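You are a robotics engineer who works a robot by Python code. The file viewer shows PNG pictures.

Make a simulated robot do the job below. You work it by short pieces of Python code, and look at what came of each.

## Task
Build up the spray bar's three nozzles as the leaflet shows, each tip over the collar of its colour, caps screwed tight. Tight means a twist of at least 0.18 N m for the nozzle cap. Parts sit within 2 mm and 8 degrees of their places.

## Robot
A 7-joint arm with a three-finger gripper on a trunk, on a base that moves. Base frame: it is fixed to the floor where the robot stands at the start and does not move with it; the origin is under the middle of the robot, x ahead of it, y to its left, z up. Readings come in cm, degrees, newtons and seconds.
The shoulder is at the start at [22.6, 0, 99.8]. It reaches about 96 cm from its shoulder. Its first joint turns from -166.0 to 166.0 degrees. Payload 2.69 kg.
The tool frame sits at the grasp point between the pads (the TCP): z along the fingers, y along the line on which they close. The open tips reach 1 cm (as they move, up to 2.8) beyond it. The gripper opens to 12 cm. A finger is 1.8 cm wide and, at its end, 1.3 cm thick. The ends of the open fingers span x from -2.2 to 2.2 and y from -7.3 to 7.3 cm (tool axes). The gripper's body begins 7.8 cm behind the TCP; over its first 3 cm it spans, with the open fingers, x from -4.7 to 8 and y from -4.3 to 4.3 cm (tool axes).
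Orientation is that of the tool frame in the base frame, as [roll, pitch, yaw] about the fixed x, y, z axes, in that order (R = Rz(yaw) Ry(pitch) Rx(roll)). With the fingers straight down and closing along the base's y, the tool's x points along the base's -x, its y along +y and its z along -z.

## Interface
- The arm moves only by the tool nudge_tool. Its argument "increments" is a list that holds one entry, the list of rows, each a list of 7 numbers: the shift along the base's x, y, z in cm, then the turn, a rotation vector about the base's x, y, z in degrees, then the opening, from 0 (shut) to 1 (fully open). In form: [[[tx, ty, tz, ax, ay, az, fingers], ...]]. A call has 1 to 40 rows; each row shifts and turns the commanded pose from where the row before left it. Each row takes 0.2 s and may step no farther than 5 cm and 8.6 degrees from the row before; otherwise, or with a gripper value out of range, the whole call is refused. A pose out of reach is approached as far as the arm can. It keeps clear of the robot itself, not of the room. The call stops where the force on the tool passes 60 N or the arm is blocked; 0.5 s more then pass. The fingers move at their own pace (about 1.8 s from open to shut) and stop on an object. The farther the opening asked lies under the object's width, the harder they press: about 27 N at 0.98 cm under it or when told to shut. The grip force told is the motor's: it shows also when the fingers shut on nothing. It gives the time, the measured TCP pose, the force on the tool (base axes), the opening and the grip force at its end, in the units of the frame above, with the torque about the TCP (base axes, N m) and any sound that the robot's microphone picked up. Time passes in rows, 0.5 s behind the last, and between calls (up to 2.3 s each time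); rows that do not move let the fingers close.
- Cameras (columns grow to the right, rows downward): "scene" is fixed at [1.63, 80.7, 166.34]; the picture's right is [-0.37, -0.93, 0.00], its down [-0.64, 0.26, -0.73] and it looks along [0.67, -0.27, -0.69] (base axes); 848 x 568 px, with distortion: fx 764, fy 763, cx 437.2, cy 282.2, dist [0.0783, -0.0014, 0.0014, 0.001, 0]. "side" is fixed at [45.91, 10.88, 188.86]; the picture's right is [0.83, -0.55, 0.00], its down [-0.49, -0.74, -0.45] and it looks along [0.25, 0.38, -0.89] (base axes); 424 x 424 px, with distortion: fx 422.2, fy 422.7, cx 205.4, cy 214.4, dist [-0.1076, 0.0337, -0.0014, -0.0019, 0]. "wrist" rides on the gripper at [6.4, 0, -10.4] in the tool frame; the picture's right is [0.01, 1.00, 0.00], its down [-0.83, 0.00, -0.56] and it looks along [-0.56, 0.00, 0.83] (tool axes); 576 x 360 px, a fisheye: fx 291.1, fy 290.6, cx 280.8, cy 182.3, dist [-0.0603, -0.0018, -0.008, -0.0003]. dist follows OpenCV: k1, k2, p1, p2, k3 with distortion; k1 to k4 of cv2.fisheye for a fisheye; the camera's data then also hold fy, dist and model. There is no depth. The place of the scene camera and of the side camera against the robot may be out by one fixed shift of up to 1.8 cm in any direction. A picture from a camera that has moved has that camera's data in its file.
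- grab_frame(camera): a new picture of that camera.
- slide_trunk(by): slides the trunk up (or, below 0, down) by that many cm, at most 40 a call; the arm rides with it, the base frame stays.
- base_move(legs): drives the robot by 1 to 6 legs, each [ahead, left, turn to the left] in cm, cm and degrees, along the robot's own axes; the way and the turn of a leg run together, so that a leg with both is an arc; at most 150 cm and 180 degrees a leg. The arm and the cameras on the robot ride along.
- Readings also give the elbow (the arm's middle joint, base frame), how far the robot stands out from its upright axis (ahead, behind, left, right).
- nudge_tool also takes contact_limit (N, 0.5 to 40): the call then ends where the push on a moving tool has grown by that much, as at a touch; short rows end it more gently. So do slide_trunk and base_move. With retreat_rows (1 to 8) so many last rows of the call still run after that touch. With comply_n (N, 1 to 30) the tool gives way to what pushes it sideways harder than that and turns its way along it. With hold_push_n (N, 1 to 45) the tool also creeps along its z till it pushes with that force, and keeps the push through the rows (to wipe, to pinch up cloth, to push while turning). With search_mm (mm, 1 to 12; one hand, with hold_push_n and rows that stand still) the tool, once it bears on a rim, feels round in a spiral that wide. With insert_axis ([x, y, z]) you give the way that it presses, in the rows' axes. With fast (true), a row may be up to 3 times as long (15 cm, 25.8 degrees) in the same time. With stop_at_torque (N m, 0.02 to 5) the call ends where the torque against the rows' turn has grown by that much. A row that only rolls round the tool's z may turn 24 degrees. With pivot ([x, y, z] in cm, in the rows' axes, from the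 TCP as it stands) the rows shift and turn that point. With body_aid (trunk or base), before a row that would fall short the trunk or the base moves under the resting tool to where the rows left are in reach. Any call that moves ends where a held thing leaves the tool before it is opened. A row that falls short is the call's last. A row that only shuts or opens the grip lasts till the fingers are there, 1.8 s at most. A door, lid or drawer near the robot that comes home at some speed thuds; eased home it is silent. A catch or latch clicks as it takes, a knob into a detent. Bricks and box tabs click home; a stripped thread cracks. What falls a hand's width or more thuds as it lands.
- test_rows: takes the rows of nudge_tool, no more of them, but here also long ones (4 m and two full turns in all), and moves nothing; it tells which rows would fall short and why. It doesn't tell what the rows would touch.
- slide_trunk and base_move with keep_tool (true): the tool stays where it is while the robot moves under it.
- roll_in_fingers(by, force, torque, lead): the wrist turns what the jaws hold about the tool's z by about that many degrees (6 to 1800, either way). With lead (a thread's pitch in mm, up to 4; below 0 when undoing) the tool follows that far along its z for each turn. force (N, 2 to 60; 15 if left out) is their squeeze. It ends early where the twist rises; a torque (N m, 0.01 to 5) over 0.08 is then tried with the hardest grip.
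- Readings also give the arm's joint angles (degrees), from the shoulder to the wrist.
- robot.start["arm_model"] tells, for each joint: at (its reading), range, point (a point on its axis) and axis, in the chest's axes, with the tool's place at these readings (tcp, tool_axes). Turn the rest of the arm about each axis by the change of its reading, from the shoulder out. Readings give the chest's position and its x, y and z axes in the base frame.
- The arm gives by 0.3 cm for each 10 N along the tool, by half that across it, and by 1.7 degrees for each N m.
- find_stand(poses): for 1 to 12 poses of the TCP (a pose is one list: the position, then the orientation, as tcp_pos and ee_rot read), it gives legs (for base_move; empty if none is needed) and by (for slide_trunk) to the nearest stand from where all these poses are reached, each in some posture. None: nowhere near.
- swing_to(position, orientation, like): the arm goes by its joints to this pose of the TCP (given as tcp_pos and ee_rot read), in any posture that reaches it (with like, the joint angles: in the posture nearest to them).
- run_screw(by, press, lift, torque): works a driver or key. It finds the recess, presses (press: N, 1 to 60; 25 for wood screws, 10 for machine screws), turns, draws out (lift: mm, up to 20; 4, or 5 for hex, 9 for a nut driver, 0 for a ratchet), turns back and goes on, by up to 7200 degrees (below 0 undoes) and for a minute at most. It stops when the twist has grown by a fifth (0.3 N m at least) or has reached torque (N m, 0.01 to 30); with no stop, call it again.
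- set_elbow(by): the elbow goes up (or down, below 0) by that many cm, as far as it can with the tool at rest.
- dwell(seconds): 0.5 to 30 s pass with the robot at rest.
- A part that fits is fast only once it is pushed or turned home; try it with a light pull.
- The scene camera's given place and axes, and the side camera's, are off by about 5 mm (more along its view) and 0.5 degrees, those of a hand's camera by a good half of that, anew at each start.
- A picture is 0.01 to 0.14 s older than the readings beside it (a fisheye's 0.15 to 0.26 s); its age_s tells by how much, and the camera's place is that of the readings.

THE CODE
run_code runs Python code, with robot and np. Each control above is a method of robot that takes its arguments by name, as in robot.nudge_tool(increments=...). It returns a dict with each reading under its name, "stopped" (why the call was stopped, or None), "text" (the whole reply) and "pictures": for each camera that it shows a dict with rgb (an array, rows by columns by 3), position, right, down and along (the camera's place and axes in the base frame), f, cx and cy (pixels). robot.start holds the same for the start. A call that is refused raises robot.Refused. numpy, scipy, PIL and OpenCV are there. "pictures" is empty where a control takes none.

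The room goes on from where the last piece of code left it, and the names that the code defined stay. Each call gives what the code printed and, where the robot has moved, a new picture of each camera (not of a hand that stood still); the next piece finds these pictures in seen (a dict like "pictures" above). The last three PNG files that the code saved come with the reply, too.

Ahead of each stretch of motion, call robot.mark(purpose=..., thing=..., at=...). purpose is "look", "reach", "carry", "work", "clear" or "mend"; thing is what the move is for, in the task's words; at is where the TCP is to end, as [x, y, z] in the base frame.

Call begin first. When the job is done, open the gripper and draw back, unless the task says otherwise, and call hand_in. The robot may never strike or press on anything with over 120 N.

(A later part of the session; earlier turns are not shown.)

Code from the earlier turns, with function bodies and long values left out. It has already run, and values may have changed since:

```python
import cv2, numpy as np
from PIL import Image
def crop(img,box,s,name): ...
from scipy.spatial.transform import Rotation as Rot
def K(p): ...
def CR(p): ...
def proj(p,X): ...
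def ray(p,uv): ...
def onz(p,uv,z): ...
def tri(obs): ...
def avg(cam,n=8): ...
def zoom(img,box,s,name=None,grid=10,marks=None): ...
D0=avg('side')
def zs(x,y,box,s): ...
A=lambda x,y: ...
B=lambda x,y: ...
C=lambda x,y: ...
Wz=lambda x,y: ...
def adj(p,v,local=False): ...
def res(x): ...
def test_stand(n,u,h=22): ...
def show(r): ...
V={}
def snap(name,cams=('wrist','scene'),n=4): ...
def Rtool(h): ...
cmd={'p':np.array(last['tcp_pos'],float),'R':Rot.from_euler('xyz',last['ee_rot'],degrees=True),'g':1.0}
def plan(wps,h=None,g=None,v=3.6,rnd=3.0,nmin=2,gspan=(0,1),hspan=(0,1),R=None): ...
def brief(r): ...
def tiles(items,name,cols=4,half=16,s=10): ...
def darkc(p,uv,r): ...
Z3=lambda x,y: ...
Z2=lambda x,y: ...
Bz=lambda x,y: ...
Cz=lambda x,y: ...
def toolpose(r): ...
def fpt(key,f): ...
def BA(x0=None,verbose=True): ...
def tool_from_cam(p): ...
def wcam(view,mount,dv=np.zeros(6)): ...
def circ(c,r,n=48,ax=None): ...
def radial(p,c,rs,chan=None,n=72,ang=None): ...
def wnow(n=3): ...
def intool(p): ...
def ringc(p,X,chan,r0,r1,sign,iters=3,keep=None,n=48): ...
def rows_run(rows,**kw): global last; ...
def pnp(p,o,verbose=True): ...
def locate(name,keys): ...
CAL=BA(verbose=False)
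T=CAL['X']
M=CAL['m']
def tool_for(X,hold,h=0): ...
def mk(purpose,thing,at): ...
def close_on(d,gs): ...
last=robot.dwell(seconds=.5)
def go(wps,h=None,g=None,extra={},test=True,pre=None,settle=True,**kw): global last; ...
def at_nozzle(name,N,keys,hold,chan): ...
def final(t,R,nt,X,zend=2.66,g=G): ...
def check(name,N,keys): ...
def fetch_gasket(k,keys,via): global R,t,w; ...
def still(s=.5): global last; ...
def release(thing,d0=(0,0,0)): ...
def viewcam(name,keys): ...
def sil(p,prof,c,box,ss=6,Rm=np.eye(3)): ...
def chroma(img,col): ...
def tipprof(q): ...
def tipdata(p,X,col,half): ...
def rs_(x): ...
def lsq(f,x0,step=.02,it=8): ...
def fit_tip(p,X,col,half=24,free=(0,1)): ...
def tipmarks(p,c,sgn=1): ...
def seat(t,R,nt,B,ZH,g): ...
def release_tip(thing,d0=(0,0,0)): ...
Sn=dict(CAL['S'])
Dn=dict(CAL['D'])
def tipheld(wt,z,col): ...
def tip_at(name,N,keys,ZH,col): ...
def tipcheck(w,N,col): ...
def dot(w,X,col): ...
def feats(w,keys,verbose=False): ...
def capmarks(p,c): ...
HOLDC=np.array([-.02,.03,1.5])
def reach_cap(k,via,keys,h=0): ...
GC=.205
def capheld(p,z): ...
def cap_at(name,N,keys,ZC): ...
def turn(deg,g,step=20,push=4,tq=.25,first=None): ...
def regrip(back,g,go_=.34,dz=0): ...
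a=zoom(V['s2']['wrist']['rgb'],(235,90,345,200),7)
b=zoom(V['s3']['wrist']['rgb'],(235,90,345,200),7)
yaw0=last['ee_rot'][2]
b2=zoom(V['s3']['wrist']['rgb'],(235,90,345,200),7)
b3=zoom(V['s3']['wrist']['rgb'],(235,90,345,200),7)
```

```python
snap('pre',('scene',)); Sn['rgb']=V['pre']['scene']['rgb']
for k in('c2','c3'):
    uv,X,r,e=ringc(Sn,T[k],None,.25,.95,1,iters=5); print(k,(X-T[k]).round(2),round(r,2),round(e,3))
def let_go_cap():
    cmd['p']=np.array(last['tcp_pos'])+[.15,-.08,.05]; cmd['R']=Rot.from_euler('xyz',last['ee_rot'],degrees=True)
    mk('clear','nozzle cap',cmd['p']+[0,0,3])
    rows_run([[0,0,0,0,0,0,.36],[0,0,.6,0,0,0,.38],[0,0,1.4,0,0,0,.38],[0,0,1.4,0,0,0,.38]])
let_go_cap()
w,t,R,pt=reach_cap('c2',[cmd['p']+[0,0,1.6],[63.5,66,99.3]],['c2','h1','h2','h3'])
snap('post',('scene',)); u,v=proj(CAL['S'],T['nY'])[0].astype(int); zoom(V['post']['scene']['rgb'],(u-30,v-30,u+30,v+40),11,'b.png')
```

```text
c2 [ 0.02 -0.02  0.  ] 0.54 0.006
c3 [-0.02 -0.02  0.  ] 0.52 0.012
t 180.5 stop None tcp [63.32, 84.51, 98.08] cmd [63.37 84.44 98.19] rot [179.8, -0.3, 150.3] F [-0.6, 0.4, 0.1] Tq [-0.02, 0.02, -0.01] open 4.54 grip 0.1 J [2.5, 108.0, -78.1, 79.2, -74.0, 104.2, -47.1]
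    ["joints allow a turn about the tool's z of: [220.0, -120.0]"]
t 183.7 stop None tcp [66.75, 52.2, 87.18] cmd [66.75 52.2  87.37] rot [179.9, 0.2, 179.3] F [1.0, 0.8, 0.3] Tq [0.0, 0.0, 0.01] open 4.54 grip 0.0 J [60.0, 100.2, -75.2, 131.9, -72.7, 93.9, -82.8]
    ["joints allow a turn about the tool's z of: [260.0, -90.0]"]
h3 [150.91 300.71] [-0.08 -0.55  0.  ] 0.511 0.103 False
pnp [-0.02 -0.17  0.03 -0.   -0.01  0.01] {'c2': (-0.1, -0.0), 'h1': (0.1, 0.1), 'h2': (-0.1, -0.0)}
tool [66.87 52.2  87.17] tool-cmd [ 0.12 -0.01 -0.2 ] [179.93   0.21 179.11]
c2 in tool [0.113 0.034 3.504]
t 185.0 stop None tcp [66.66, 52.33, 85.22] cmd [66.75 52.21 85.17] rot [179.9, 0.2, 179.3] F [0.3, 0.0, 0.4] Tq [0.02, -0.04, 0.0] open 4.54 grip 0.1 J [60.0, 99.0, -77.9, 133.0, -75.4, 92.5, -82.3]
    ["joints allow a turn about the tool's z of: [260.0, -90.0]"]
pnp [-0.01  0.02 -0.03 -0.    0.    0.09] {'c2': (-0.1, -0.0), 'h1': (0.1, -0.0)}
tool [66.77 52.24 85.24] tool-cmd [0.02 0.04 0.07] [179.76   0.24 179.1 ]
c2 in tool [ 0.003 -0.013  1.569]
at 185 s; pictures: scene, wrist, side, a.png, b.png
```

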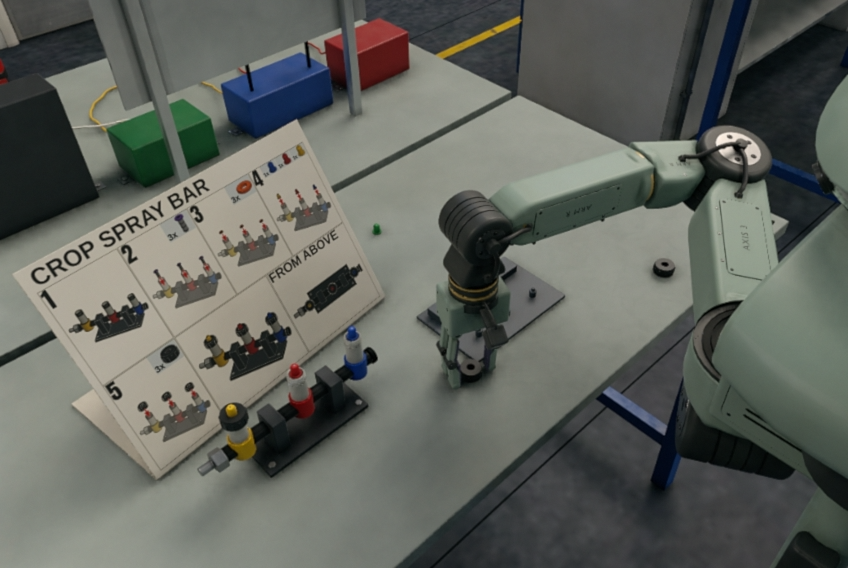

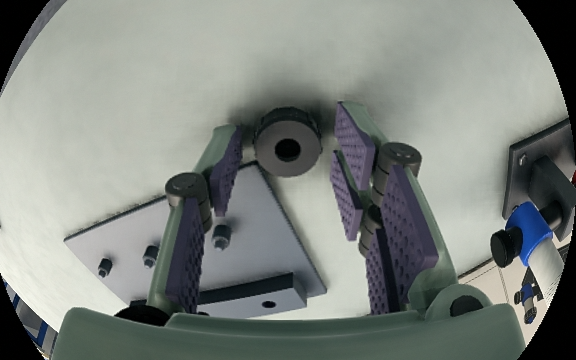

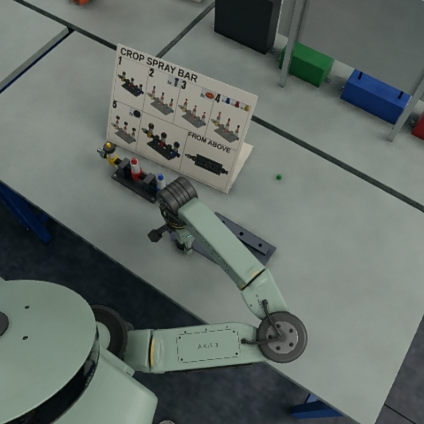

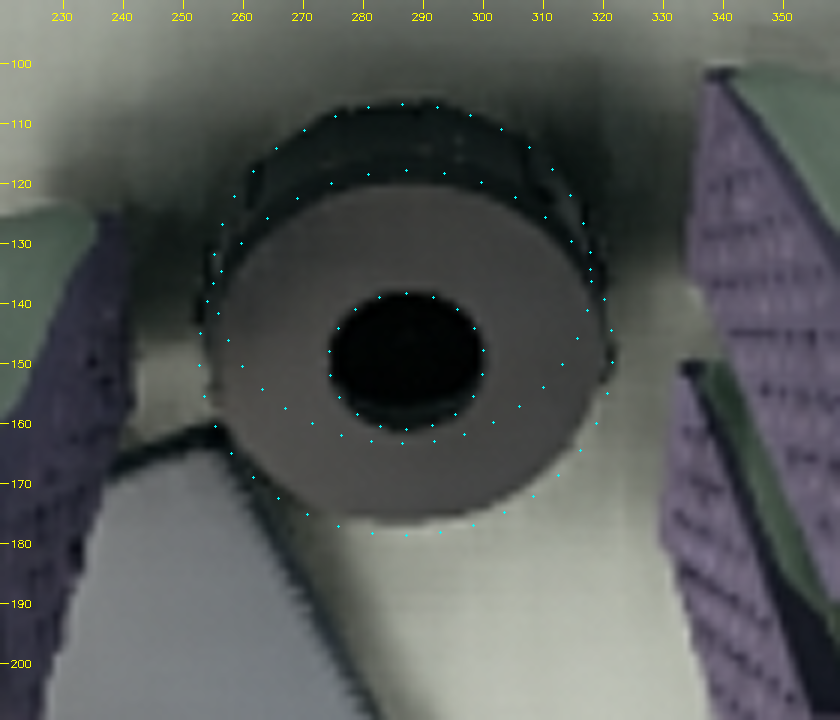

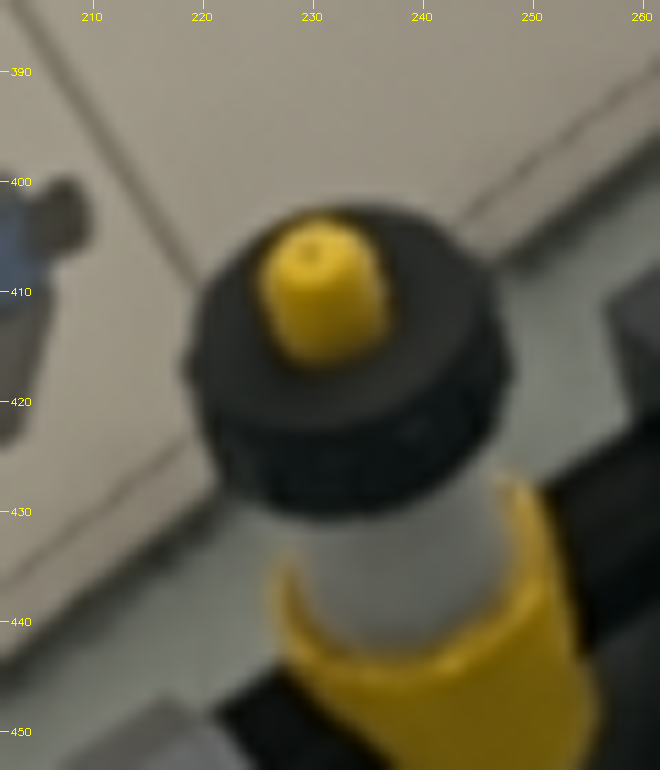

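```python
d=R@(pt-HOLDC); d[2]=-.05; cmd['p']=t.copy()
close_on(d,[.33,.28,.235,GC])
snap('hc2',('wrist',))
uv,X,r,e=capheld(V['hc2']['wrist'],1.45); ZC=1.39-(uv[1]-152.7)*.09; print(uv,X,r,e,ZC)
assert 2.8<last['opening']<3.25 and e<.03
N=T['nR']; tg=tool_for(N,np.array([-.035,.036,ZC+1.5+.5])); mk('carry','nozzle cap onto the red nozzle',tg-[0,0,1.0])
p0=cmd['p'].copy()
go([p0+[0,0,9],[65.8,63,99.8],np.r_[tg[:2],99.8],tg],h=0,v=3.2,rnd=2.5,pre=[[0,0,.3,0,0,0,GC]]); still()
w,t,R,nt,X=cap_at('n33',N,['pB','pY','h1','h2'],ZC)
```

```text
t 186.9 stop None tcp [66.55, 52.39, 85.09] cmd [66.75 52.2  85.19] rot [179.9, 0.3, 179.3] F [0.4, 0.1, -1.1] Tq [-0.05, -0.02, -0.02] open 3.1 grip 15.6 J [60.1, 98.9, -78.0, 133.3, -75.5, 92.4, -82.1]
    ['mean force: [0.22, 0.1, 0.16]', "joints allow a turn about the tool's z of: [260.0, -90.0]"]
[288.25715746 153.22467604] [-0.10321279  0.02919814  1.45      ] 0.6107001481390153 0.00912551926782938 1.34277915668802
t 190.2 stop None tcp [66.59, 76.05, 96.33] cmd [66.78 76.06 96.35] rot [179.9, 0.3, 179.3] F [0.0, 0.2, 0.2] Tq [-0.03, 0.04, 0.02] open 3.1 grip 14.7 J [19.1, 112.6, -81.1, 94.3, -66.9, 96.5, -78.4]
    ["joints allow a turn about the tool's z of: [250.0, -90.0]"]
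t 190.7 stop None tcp [66.6, 76.04, 96.35] cmd [66.78 76.06 96.35] rot [179.9, 0.2, 179.3] F [0.7, 0.4, 0.6] Tq [0.02, 0.0, -0.02] open 3.1 grip 15.1 J [19.2, 112.6, -81.1, 94.3, -66.9, 96.5, -78.4]
    ['mean force: [-0.03, 0.02, -0.06]']
h2 [ 64.78 216.75] [ 0.12 -0.07  0.  ] 0.517 0.029 False
pnp [-0.01  0.   -0.05 -0.01  0.06  0.04] {'h1': (-0.0, -0.2), 'pB': (0.1, 0.2), 'pY': (-0.0, -0.1)}
tool [66.73 75.96 96.43] tool-cmd [-0.05 -0.1   0.08] [179.86   0.21 179.14]
nozzle in tool [-0.068  0.126  3.428]
held top [288.12 153.65] [-0.067  0.02   1.343] 0.604 0.056
cap top over rim by 2.084994282565315
at 191 s; pictures: scene, wrist, side, a.png, b.png
```

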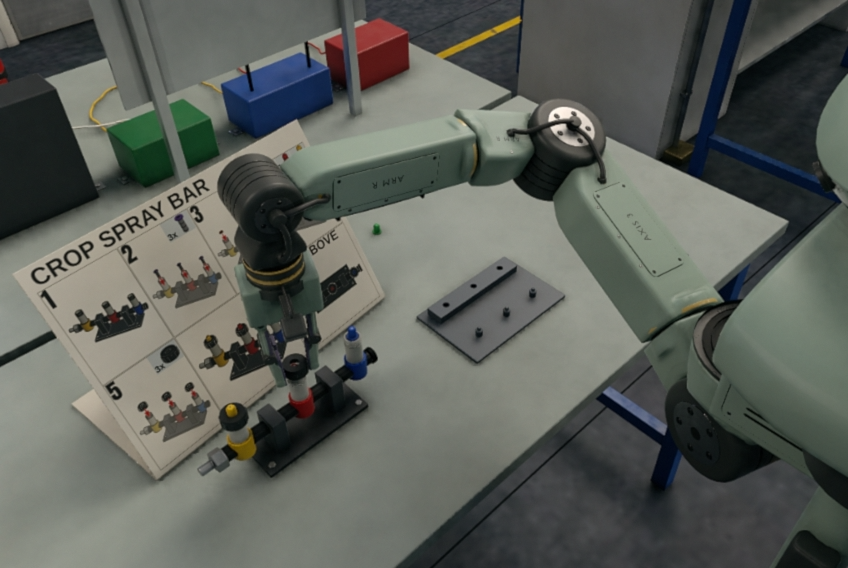

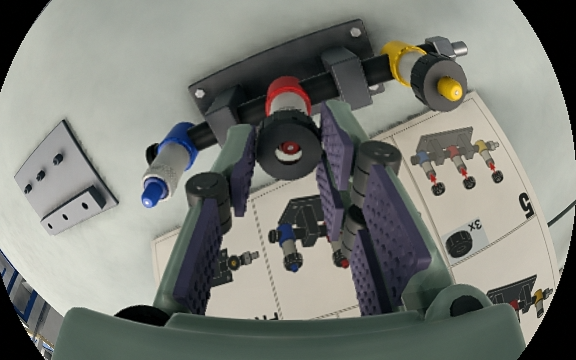

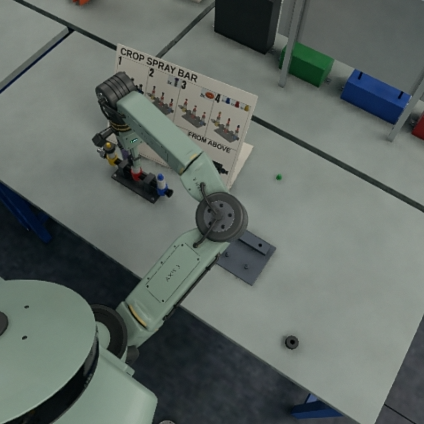

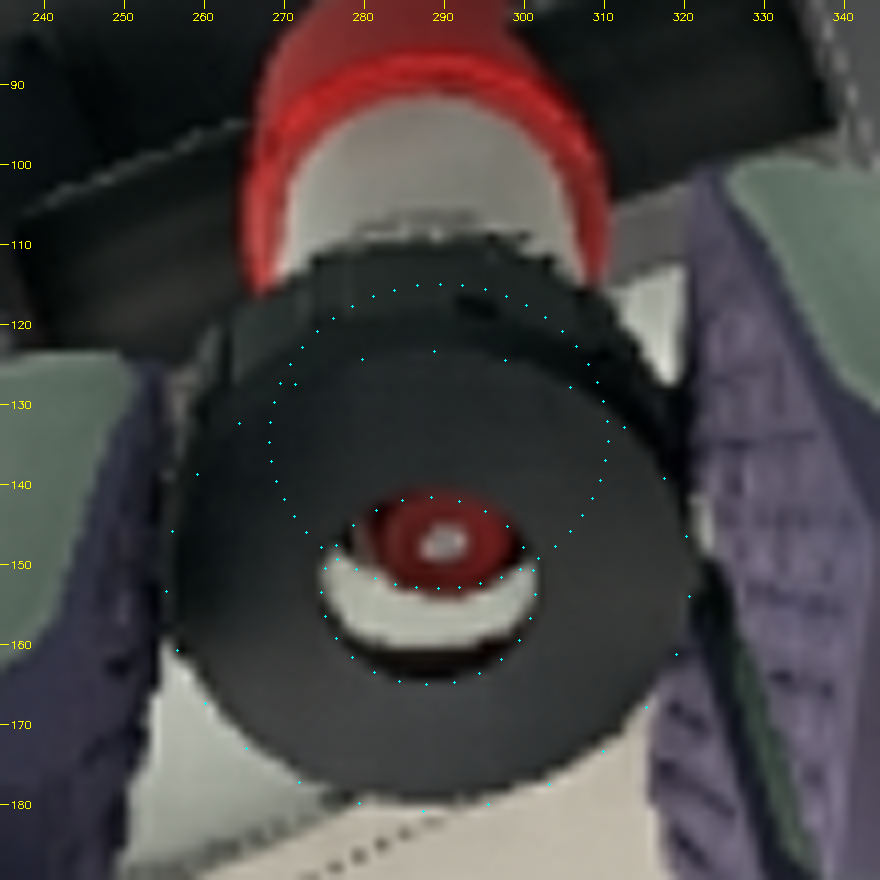

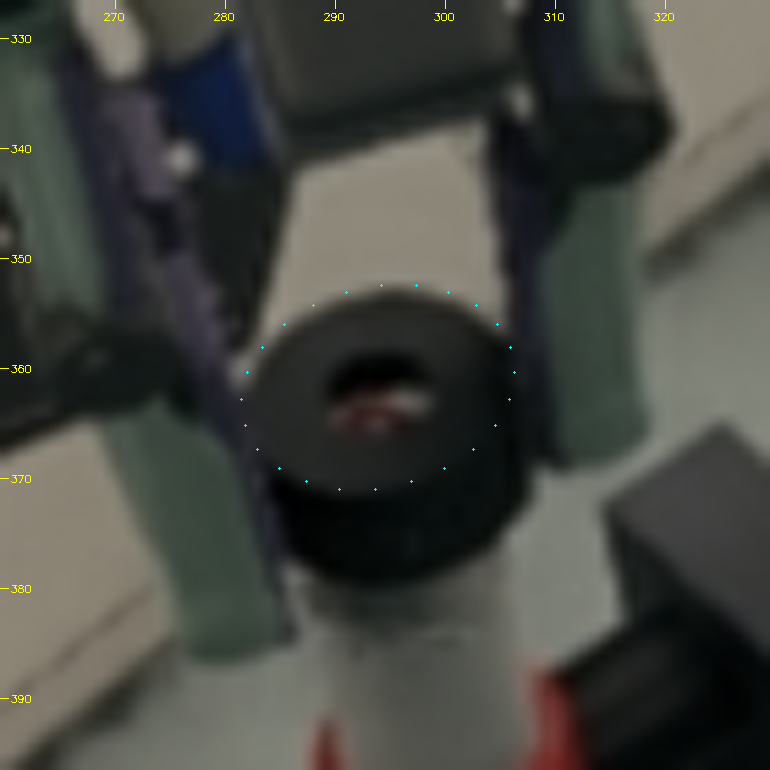

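```python
CAPXY=np.array([-.04,.03])
cmd['p']=t.copy(); d=R@np.array([nt[0]-CAPXY[0],nt[1]-CAPXY[1],0])
rows_run([[d[0],d[1],-.15,0,0,0,GC]]+[[0,0,-.2,0,0,0,GC]]*8,contact_limit=4)
w,t,R,nt,X=cap_at('n34',N,['pB','pY','h1','h2'],ZC)
```

```text
t 192.8 stop stopped in row 8: the force on the tool changed by as much as was asked; the commanded pose now lies on the row's line, as far along as the tool got tcp [66.59, 76.23, 95.33] cmd [66.59 76.23 95.33] rot [179.8, 0.3, 179.3] F [0.7, 0.1, 0.8] Tq [0.08, -0.05, 0.0] open 3.11 grip 15.4 J [19.1, 111.9, -81.7, 95.0, -67.6, 95.6, -78.0]
    ["joints allow a turn about the tool's z of: [250.0, -90.0]", "stopped in row 8: the force on the tool changed by as much as was asked; the commanded pose now lies on the row's line, as far along as the tool got"]
pnp [-0.02 -0.07 -0.03 -0.03  0.06  0.  ] {'h1': (0.0, -0.1), 'h2': (-0.1, -0.1), 'pB': (0.1, 0.3), 'pY': (-0.0, -0.1)}
tool [66.69 76.07 95.44] tool-cmd [ 0.1  -0.16  0.11] [179.8    0.22 179.16]
nozzle in tool [-0.111  0.02   2.442]
held top [289.35 152.34] [0.002 0.075 1.343] 0.563 0.022
cap top over rim by 1.0989859468586252
at 193 s; pictures: scene, wrist, side, a.png, b.png
```

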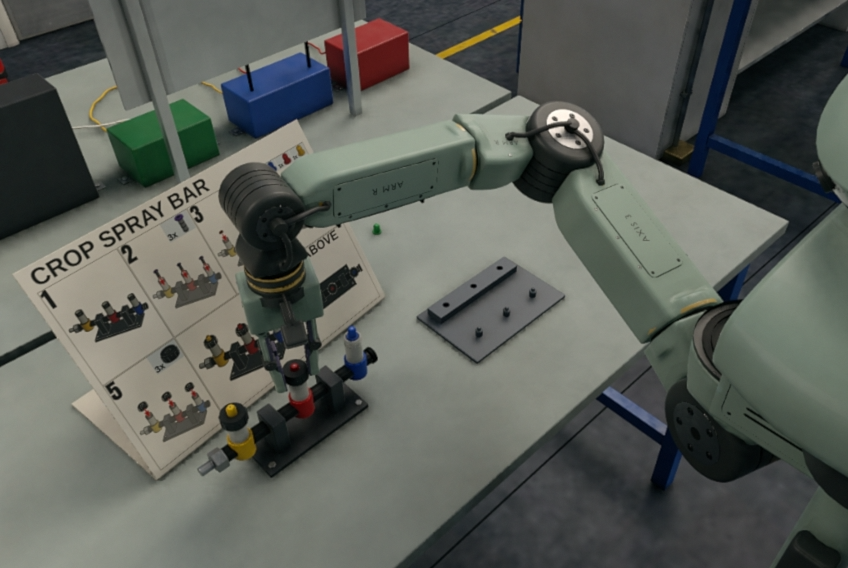

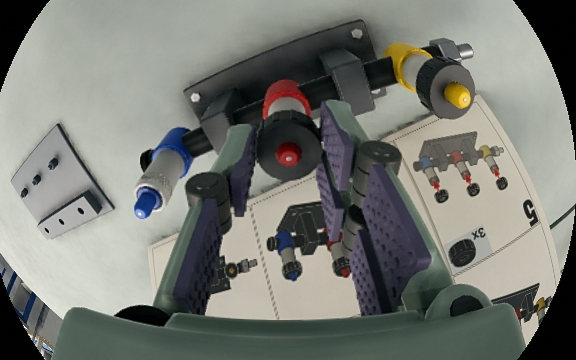

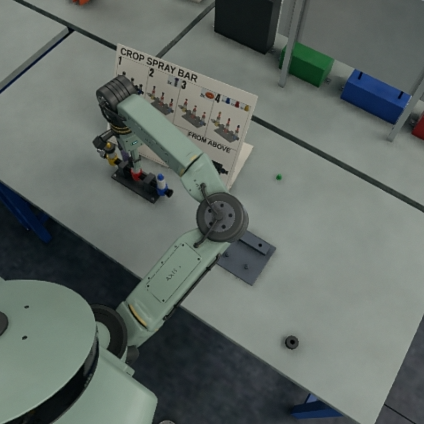

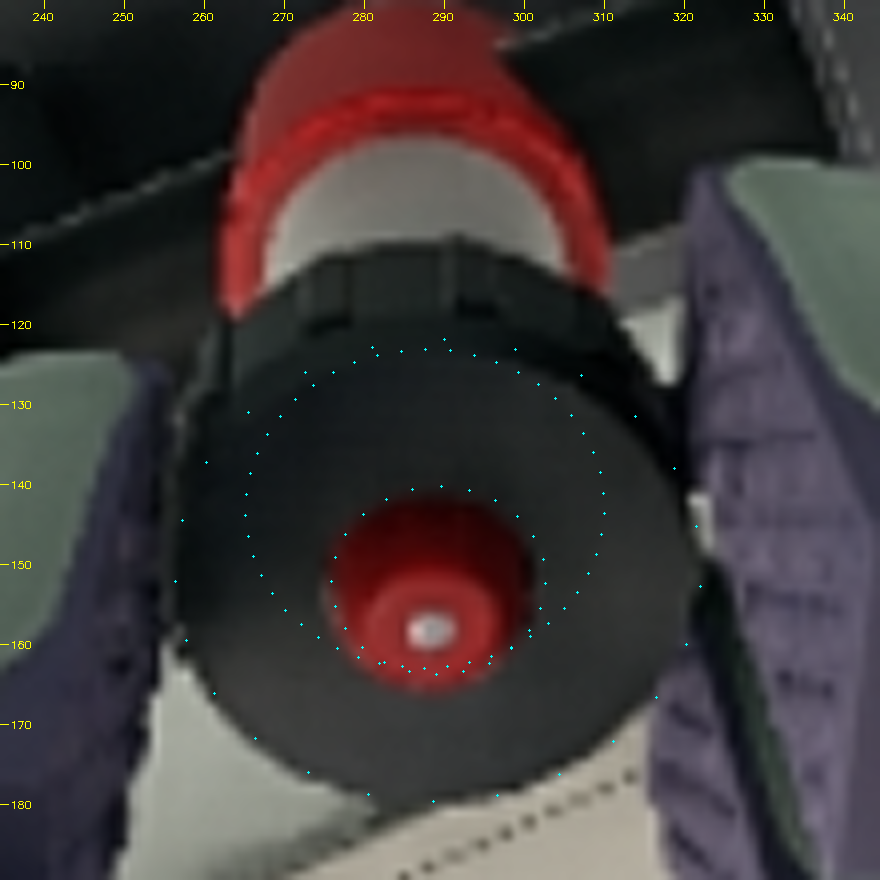

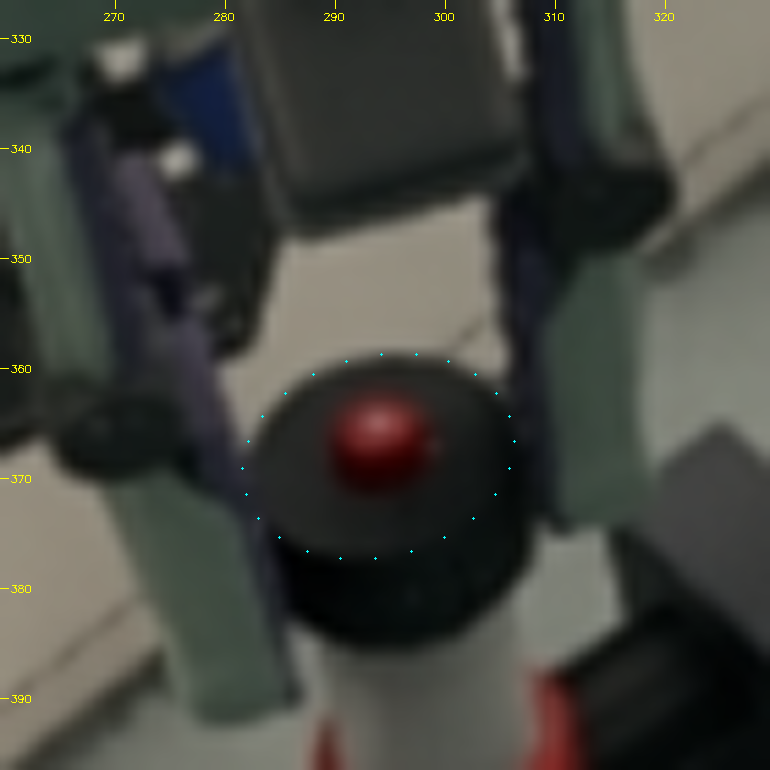

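```python
def stroke_pic():
    snap('s',('wrist',)); return zoom(V['s']['wrist']['rgb'],(245,95,335,190),5)
cmd['p']=t.copy()
mk('work','nozzle cap on the red nozzle: screw it down',t-[0,0,.75])
ims=[]
turn(236,GC,tq=.15,first=(.03,0,0)); ims.append(stroke_pic())
for i in range(2):
    assert not last['stopped']
    regrip(300,GC,dz=.15); assert 2.9<last['opening']<3.25
    turn(300,GC,tq=.15); ims.append(stroke_pic())
Image.fromarray(np.hstack(ims)).save('a.png')
```

```text
t 195.9 stop None tcp [66.71, 76.16, 95.17] cmd [66.72 76.07 95.44] rot [-179.7, 0.4, -60.8] F [2.5, 5.4, 0.8] Tq [0.07, 0.01, 0.04] open 3.07 grip 15.4 J [20.1, 124.9, -93.5, 95.2, -55.6, 83.6, 155.7]
    ["joints allow a turn about the tool's z of: [10.0, -340.0]"]
t 200.6 stop None tcp [66.54, 76.01, 95.22] cmd [66.72 76.07 95.59] rot [179.9, 0.3, -120.8] F [-0.3, 0.0, 0.0] Tq [0.0, 0.0, 0.01] open 3.19 grip 17.1 J [18.4, 106.3, -77.0, 95.4, -72.4, 100.6, -136.1]
    ["joints allow a turn about the tool's z of: [310.0, -30.0]"]
t 204.2 stop None tcp [66.66, 76.09, 95.09] cmd [66.72 76.07 95.59] rot [-179.7, 0.4, -61.1] F [3.9, 4.1, 1.2] Tq [0.13, -0.09, 0.02] open 3.09 grip 15.5 J [20.0, 125.0, -94.0, 95.3, -55.4, 83.2, 155.9]
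    ["joints allow a turn about the tool's z of: [10.0, -340.0]"]
t 208.8 stop None tcp [66.47, 75.89, 94.96] cmd [66.72 76.07 95.74] rot [-180.0, 0.2, -120.7] F [0.7, -0.7, 0.0] Tq [0.01, -0.04, 0.01] open 3.17 grip 17.6 J [18.3, 106.2, -76.9, 95.4, -72.5, 100.8, -136.1]
    ["joints allow a turn about the tool's z of: [310.0, -30.0]"]
t 212.2 stop None tcp [66.56, 76.22, 94.75] cmd [66.72 76.07 95.74] rot [-179.5, 0.2, -60.8] F [3.7, 4.4, 1.4] Tq [0.07, -0.12, 0.05] open 3.1 grip 15.6 J [19.9, 125.0, -93.9, 95.4, -55.6, 83.3, 155.8]
    ["joints allow a turn about the tool's z of: [10.0, -340.0]"]
at 212 s; pictures: scene, wrist, side, a.png
```

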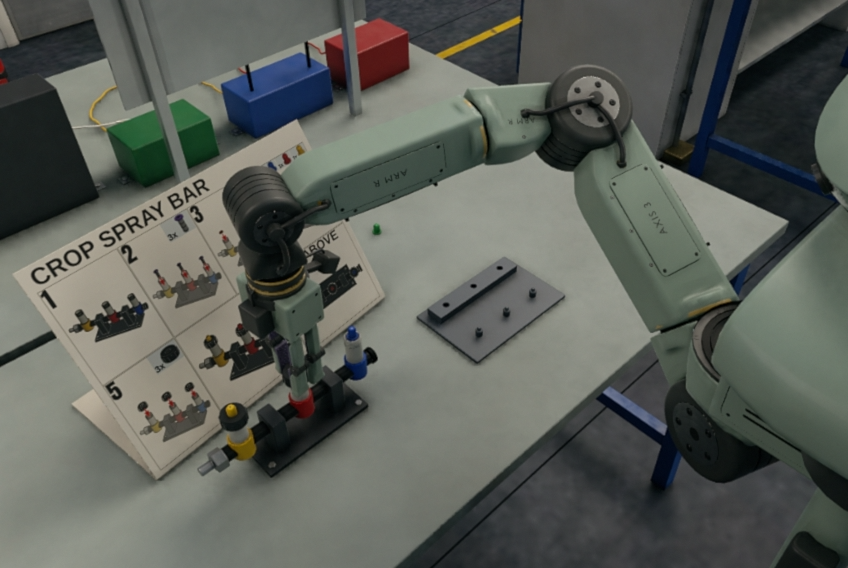

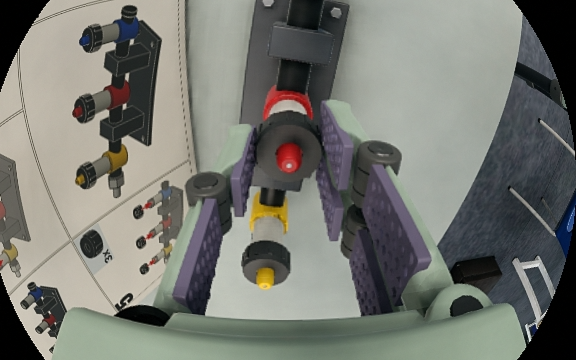

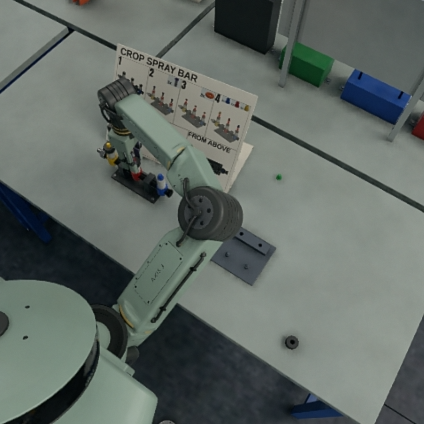

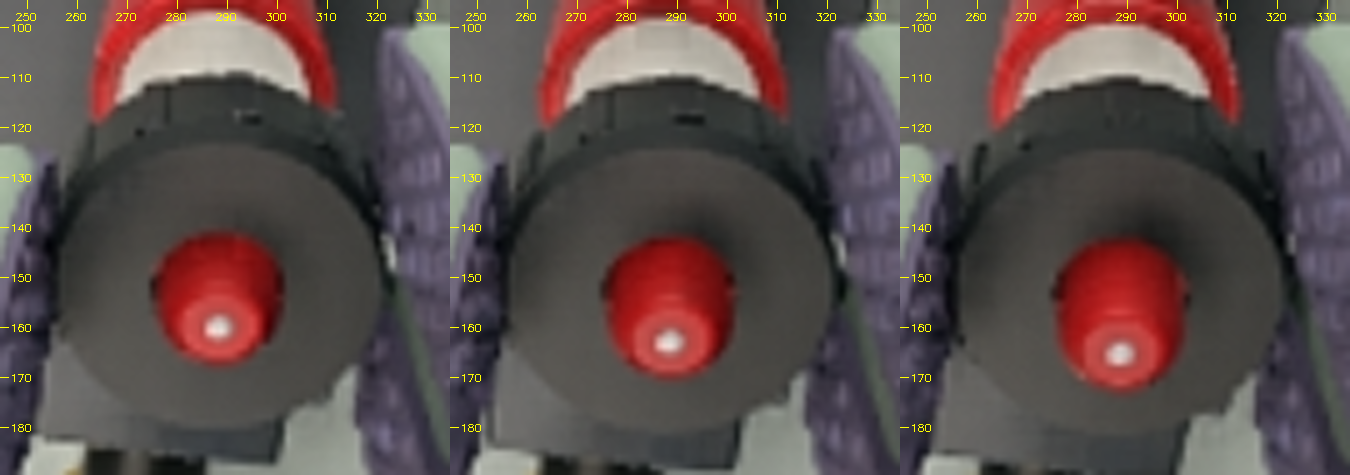

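```python
regrip(300,.1,dz=.2); assert 2.9<last['opening']<3.25
ims=[stroke_pic()]; yaw0=last['ee_rot'][2]
rows_run([[0,0,0,0,0,-15,.1]]*12+[[0,0,0,0,0,-6,.1]]*19,hold_push_n=3,stop_at_torque=.17)
print('turned',(yaw0-last['ee_rot'][2])%360); ims.append(stroke_pic())
Image.fromarray(np.hstack(ims)).save('a.png')
```

```text
t 216.9 stop None tcp [66.6, 75.89, 94.84] cmd [66.72 76.07 95.94] rot [-180.0, 0.2, -120.6] F [2.2, -0.5, -0.2] Tq [-0.09, -0.06, 0.04] open 3.16 grip 26.3 J [18.4, 106.3, -77.2, 95.6, -72.4, 100.5, -136.1]
    ["joints allow a turn about the tool's z of: [310.0, -40.0]"]
t 222.9 stop stopped in row 27: the torque grew by the amount asked; the commanded pose is now the measured one tcp [66.7, 76.25, 94.63] cmd [66.7  76.25 94.63] rot [-179.4, 0.2, -23.9] F [0.2, 1.3, 0.7] Tq [0.05, -0.02, -0.13] open 3.08 grip 27.1 J [20.0, 124.6, -93.7, 95.5, -55.9, 83.2, 118.9]
    ["joints allow a turn about the tool's z of: [50.0, -300.0]", 'stopped in row 27: the torque grew by the amount asked; the commanded pose is now the measured one']
turned 263.3
at 223 s; pictures: scene, wrist, side, a.png
```

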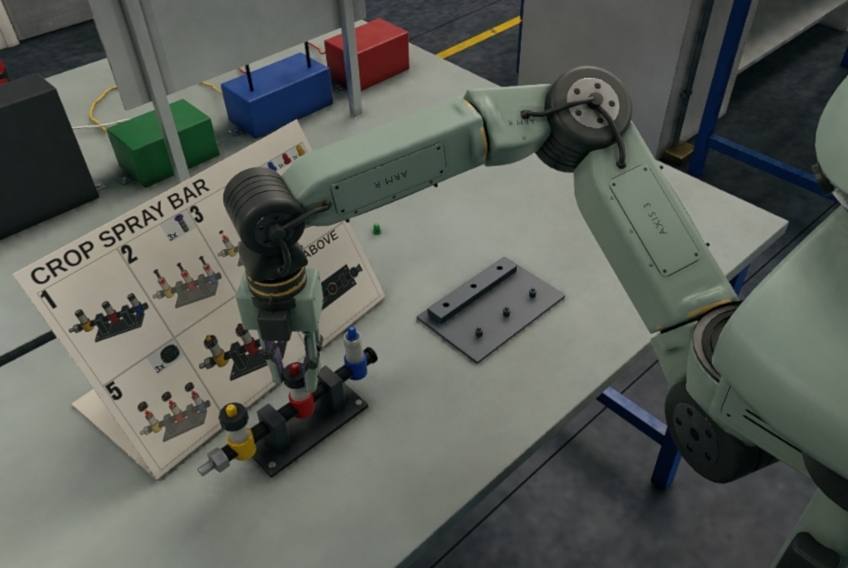

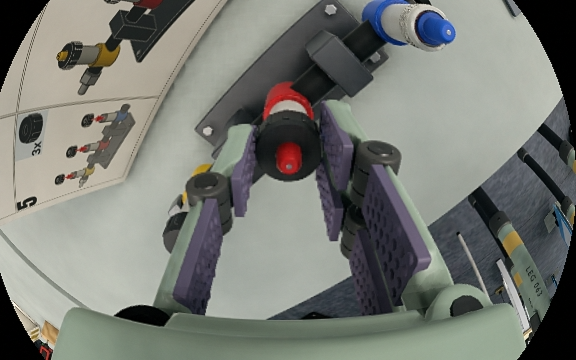

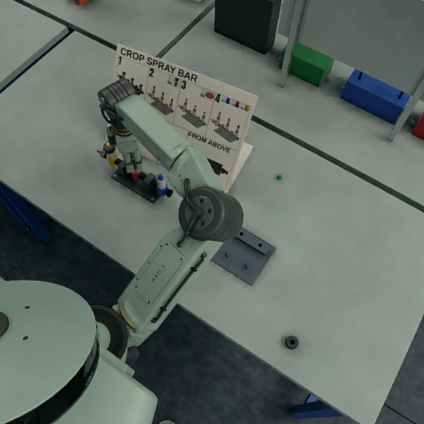

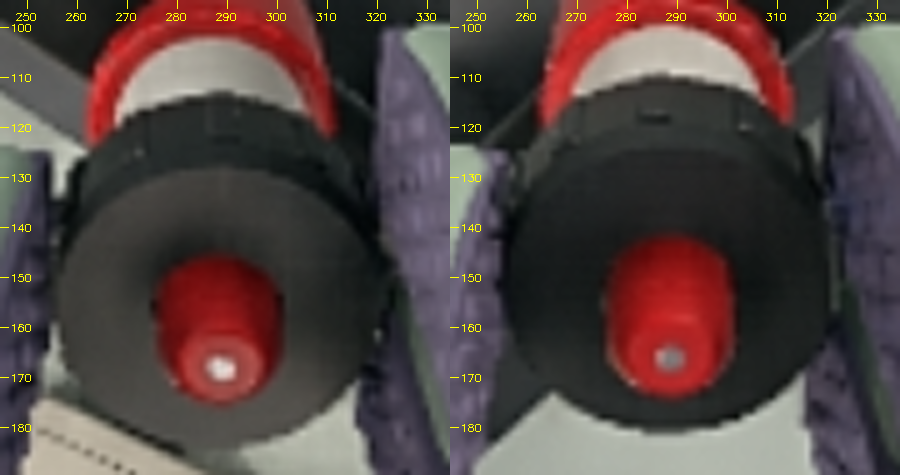

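```python
cmd['R']=Rot.from_euler('xyz',last['ee_rot'],degrees=True)
rows_run([[0,0,0,0,0,-2.5,.1]]*3)
ims.append(stroke_pic()); Image.fromarray(np.hstack(ims)).save('a.png')
```

```text
t 223.8 stop None tcp [66.74, 76.22, 94.63] cmd [66.7  76.25 94.63] rot [-179.4, -0.1, -30.3] F [2.0, -0.9, 0.5] Tq [0.01, -0.07, 0.17] open 3.08 grip 27.1 J [20.0, 121.5, -91.0, 95.6, -59.1, 85.9, 127.2]
    ["joints allow a turn about the tool's z of: [40.0, -300.0]"]
at 224 s; pictures: scene, wrist, side, a.png
```

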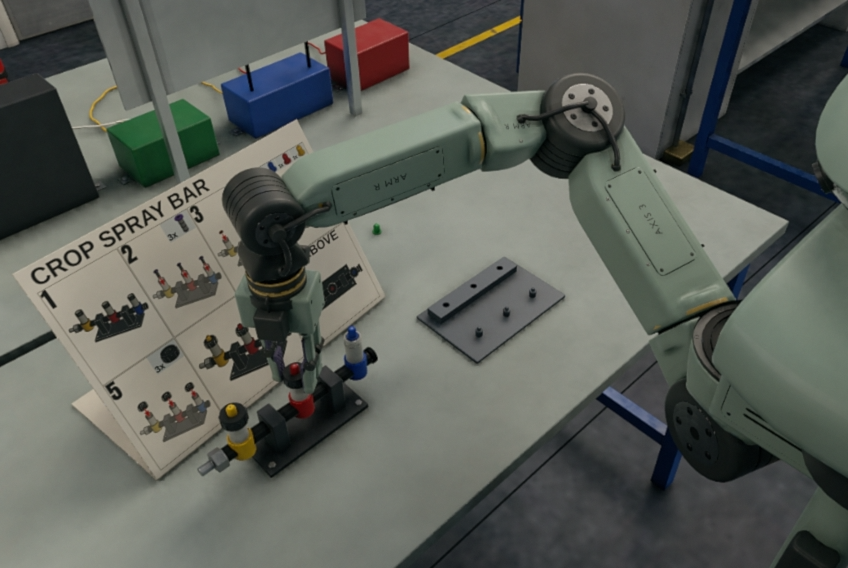

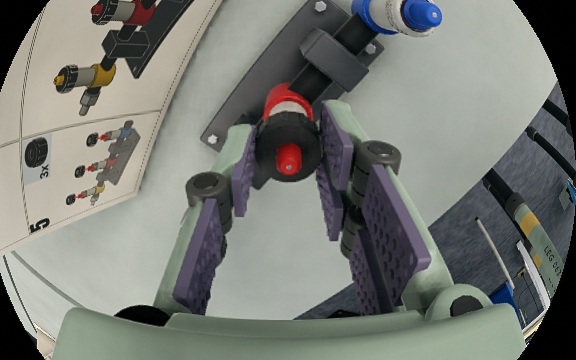

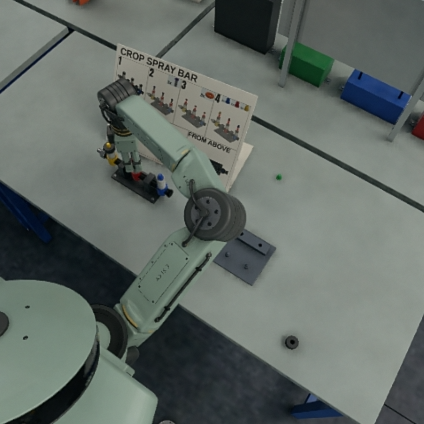

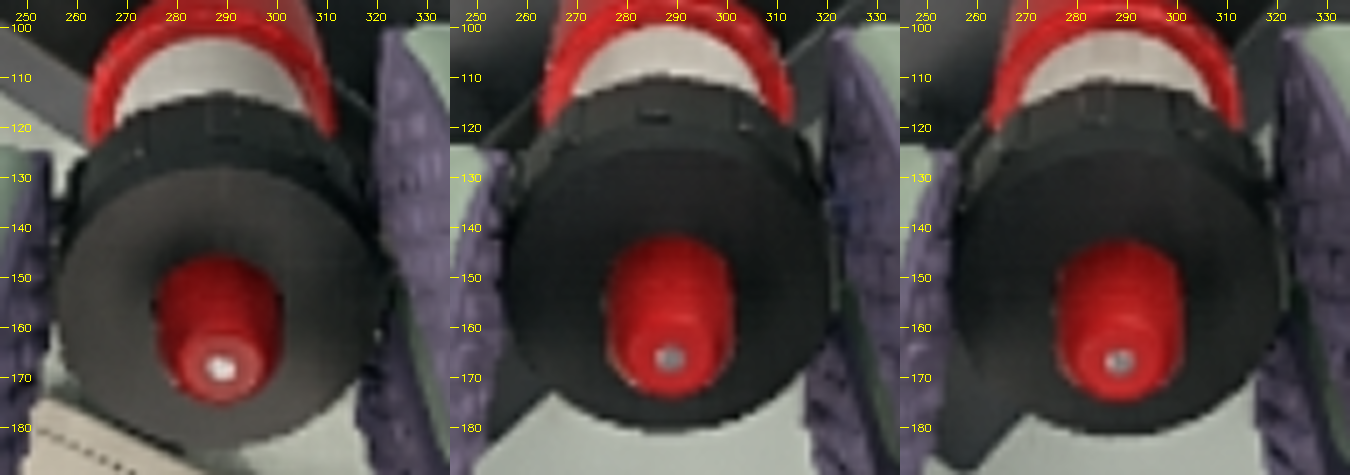

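```python
def tighten(maxn=5,goal=.26):
    for i in range(maxn):
        rows_run([[0,0,0,0,0,-3,.1]]*2)
        ims.append(stroke_pic())
        if last['torque'][2]>=goal: break
ims=ims[-1:]
tighten()
Image.fromarray(np.hstack(ims[-4:])).save('a.png')
```

```text
t 224.6 stop None tcp [66.63, 76.13, 94.68] cmd [66.7  76.25 94.63] rot [-179.6, -0.2, -36.3] F [3.1, -0.9, 1.0] Tq [-0.03, -0.02, 0.28] open 3.08 grip 26.7 J [19.9, 119.9, -89.6, 95.5, -60.6, 87.5, 133.8]
    ["joints allow a turn about the tool's z of: [40.0, -310.0]"]
at 225 s; pictures: scene, wrist, side, a.png
```

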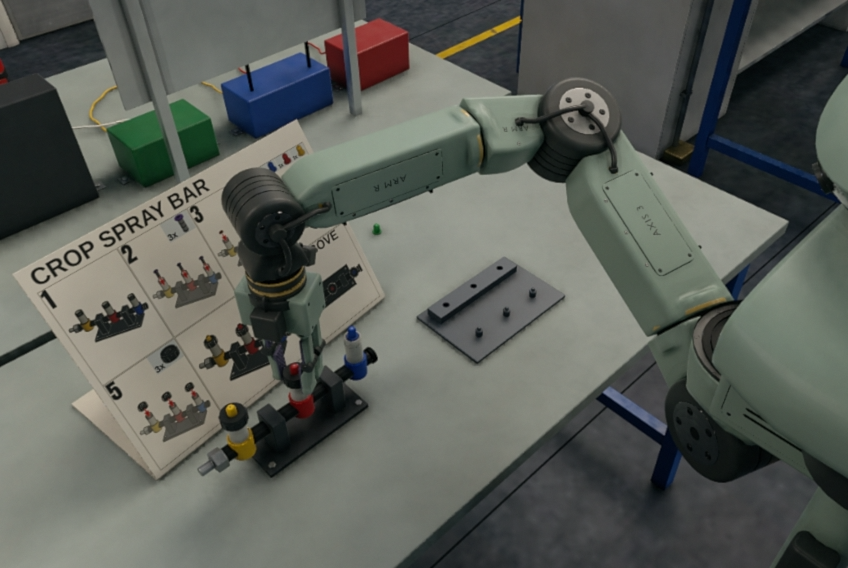

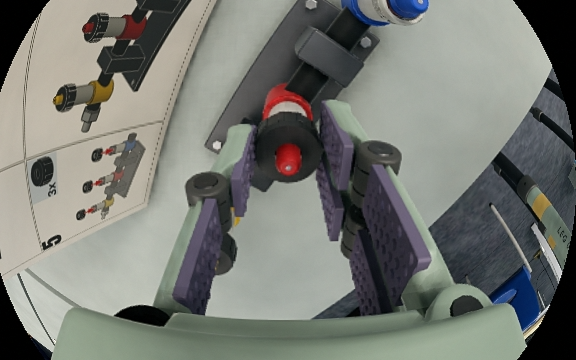

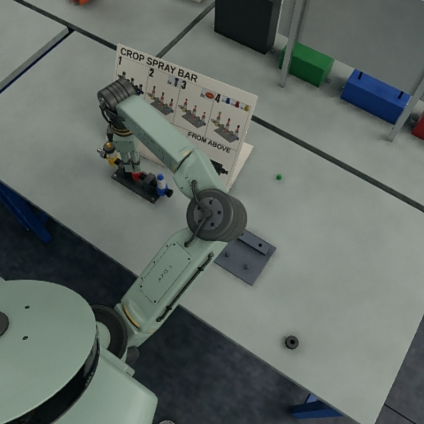

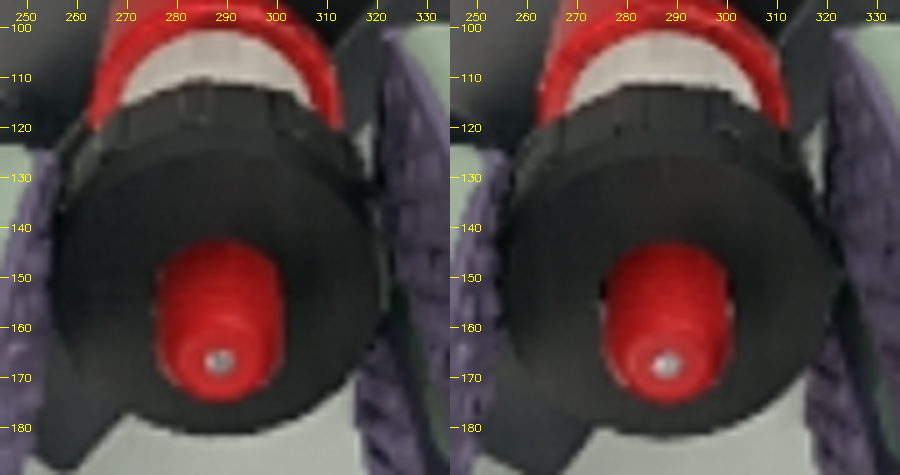

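```python
snap('pre',('side',)); Dn['rgb']=V['pre']['side']['rgb']
print(darkc(Dn,(291.9,341.5),3),darkc(D0,(291.9,341.5),3))
let_go_cap()
def reach_cap3():
    k='c3'; h=-45
    tgt=tool_for(T[k],HOLDC,h); mk('reach','nozzle cap',tgt)
    go([cmd['p']+[0,0,1.8],[69,62,99.8],tgt+[0,0,8],tgt+[0,0,2.2]],h=h,g=.38,v=3.2,hspan=(0.03,.88))
reach_cap3()
snap('ac3',('wrist','scene'))
w,t,R=wcam('ac3',M); uv,X,r,e=ringc(w,T['c3'],None,.2,1.1,1,iters=6); pt=R.T@(X-t); print(X-T['c3'],r,e,'in tool',pt)
zoom(w['rgb'],(220,70,360,200),6,'a.png',marks=capmarks(w,X))
u,v=proj(CAL['S'],T['nR'])[0].astype(int); zoom(V['ac3']['scene']['rgb'],(u-90,v-60,u+80,v+70),7,'b.png')
```

```text
[291.9442623  341.53442623] [291.94612795 341.54882155]
t 226.4 stop None tcp [66.58, 76.15, 98.06] cmd [66.78 76.05 98.13] rot [-179.5, 0.0, -36.8] F [-0.2, -0.5, -0.2] Tq [0.0, -0.01, 0.0] open 4.54 grip 0.1 J [19.0, 114.7, -80.4, 92.6, -65.0, 97.3, 136.7]
    ["joints allow a turn about the tool's z of: [40.0, -310.0]"]
t 233.5 stop None tcp [74.91, 14.83, 87.49] cmd [74.94 14.8  87.36] rot [-179.7, 0.5, 134.4] F [0.3, -0.9, -0.4] Tq [0.02, -0.01, -0.03] open 4.54 grip 0.0 J [109.8, 99.6, -78.7, 116.4, -76.9, 96.0, -103.8]
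    ["joints allow a turn about the tool's z of: [110.0, -70.0]"]
[ 0.11973919 -0.22797841  0.        ] 0.6003724595451991 0.006154911451594025 in tool [-1.18358964e-02  1.00258299e-03  3.81828574e+00]
at 234 s; pictures: scene, wrist, side, a.png, b.png
```

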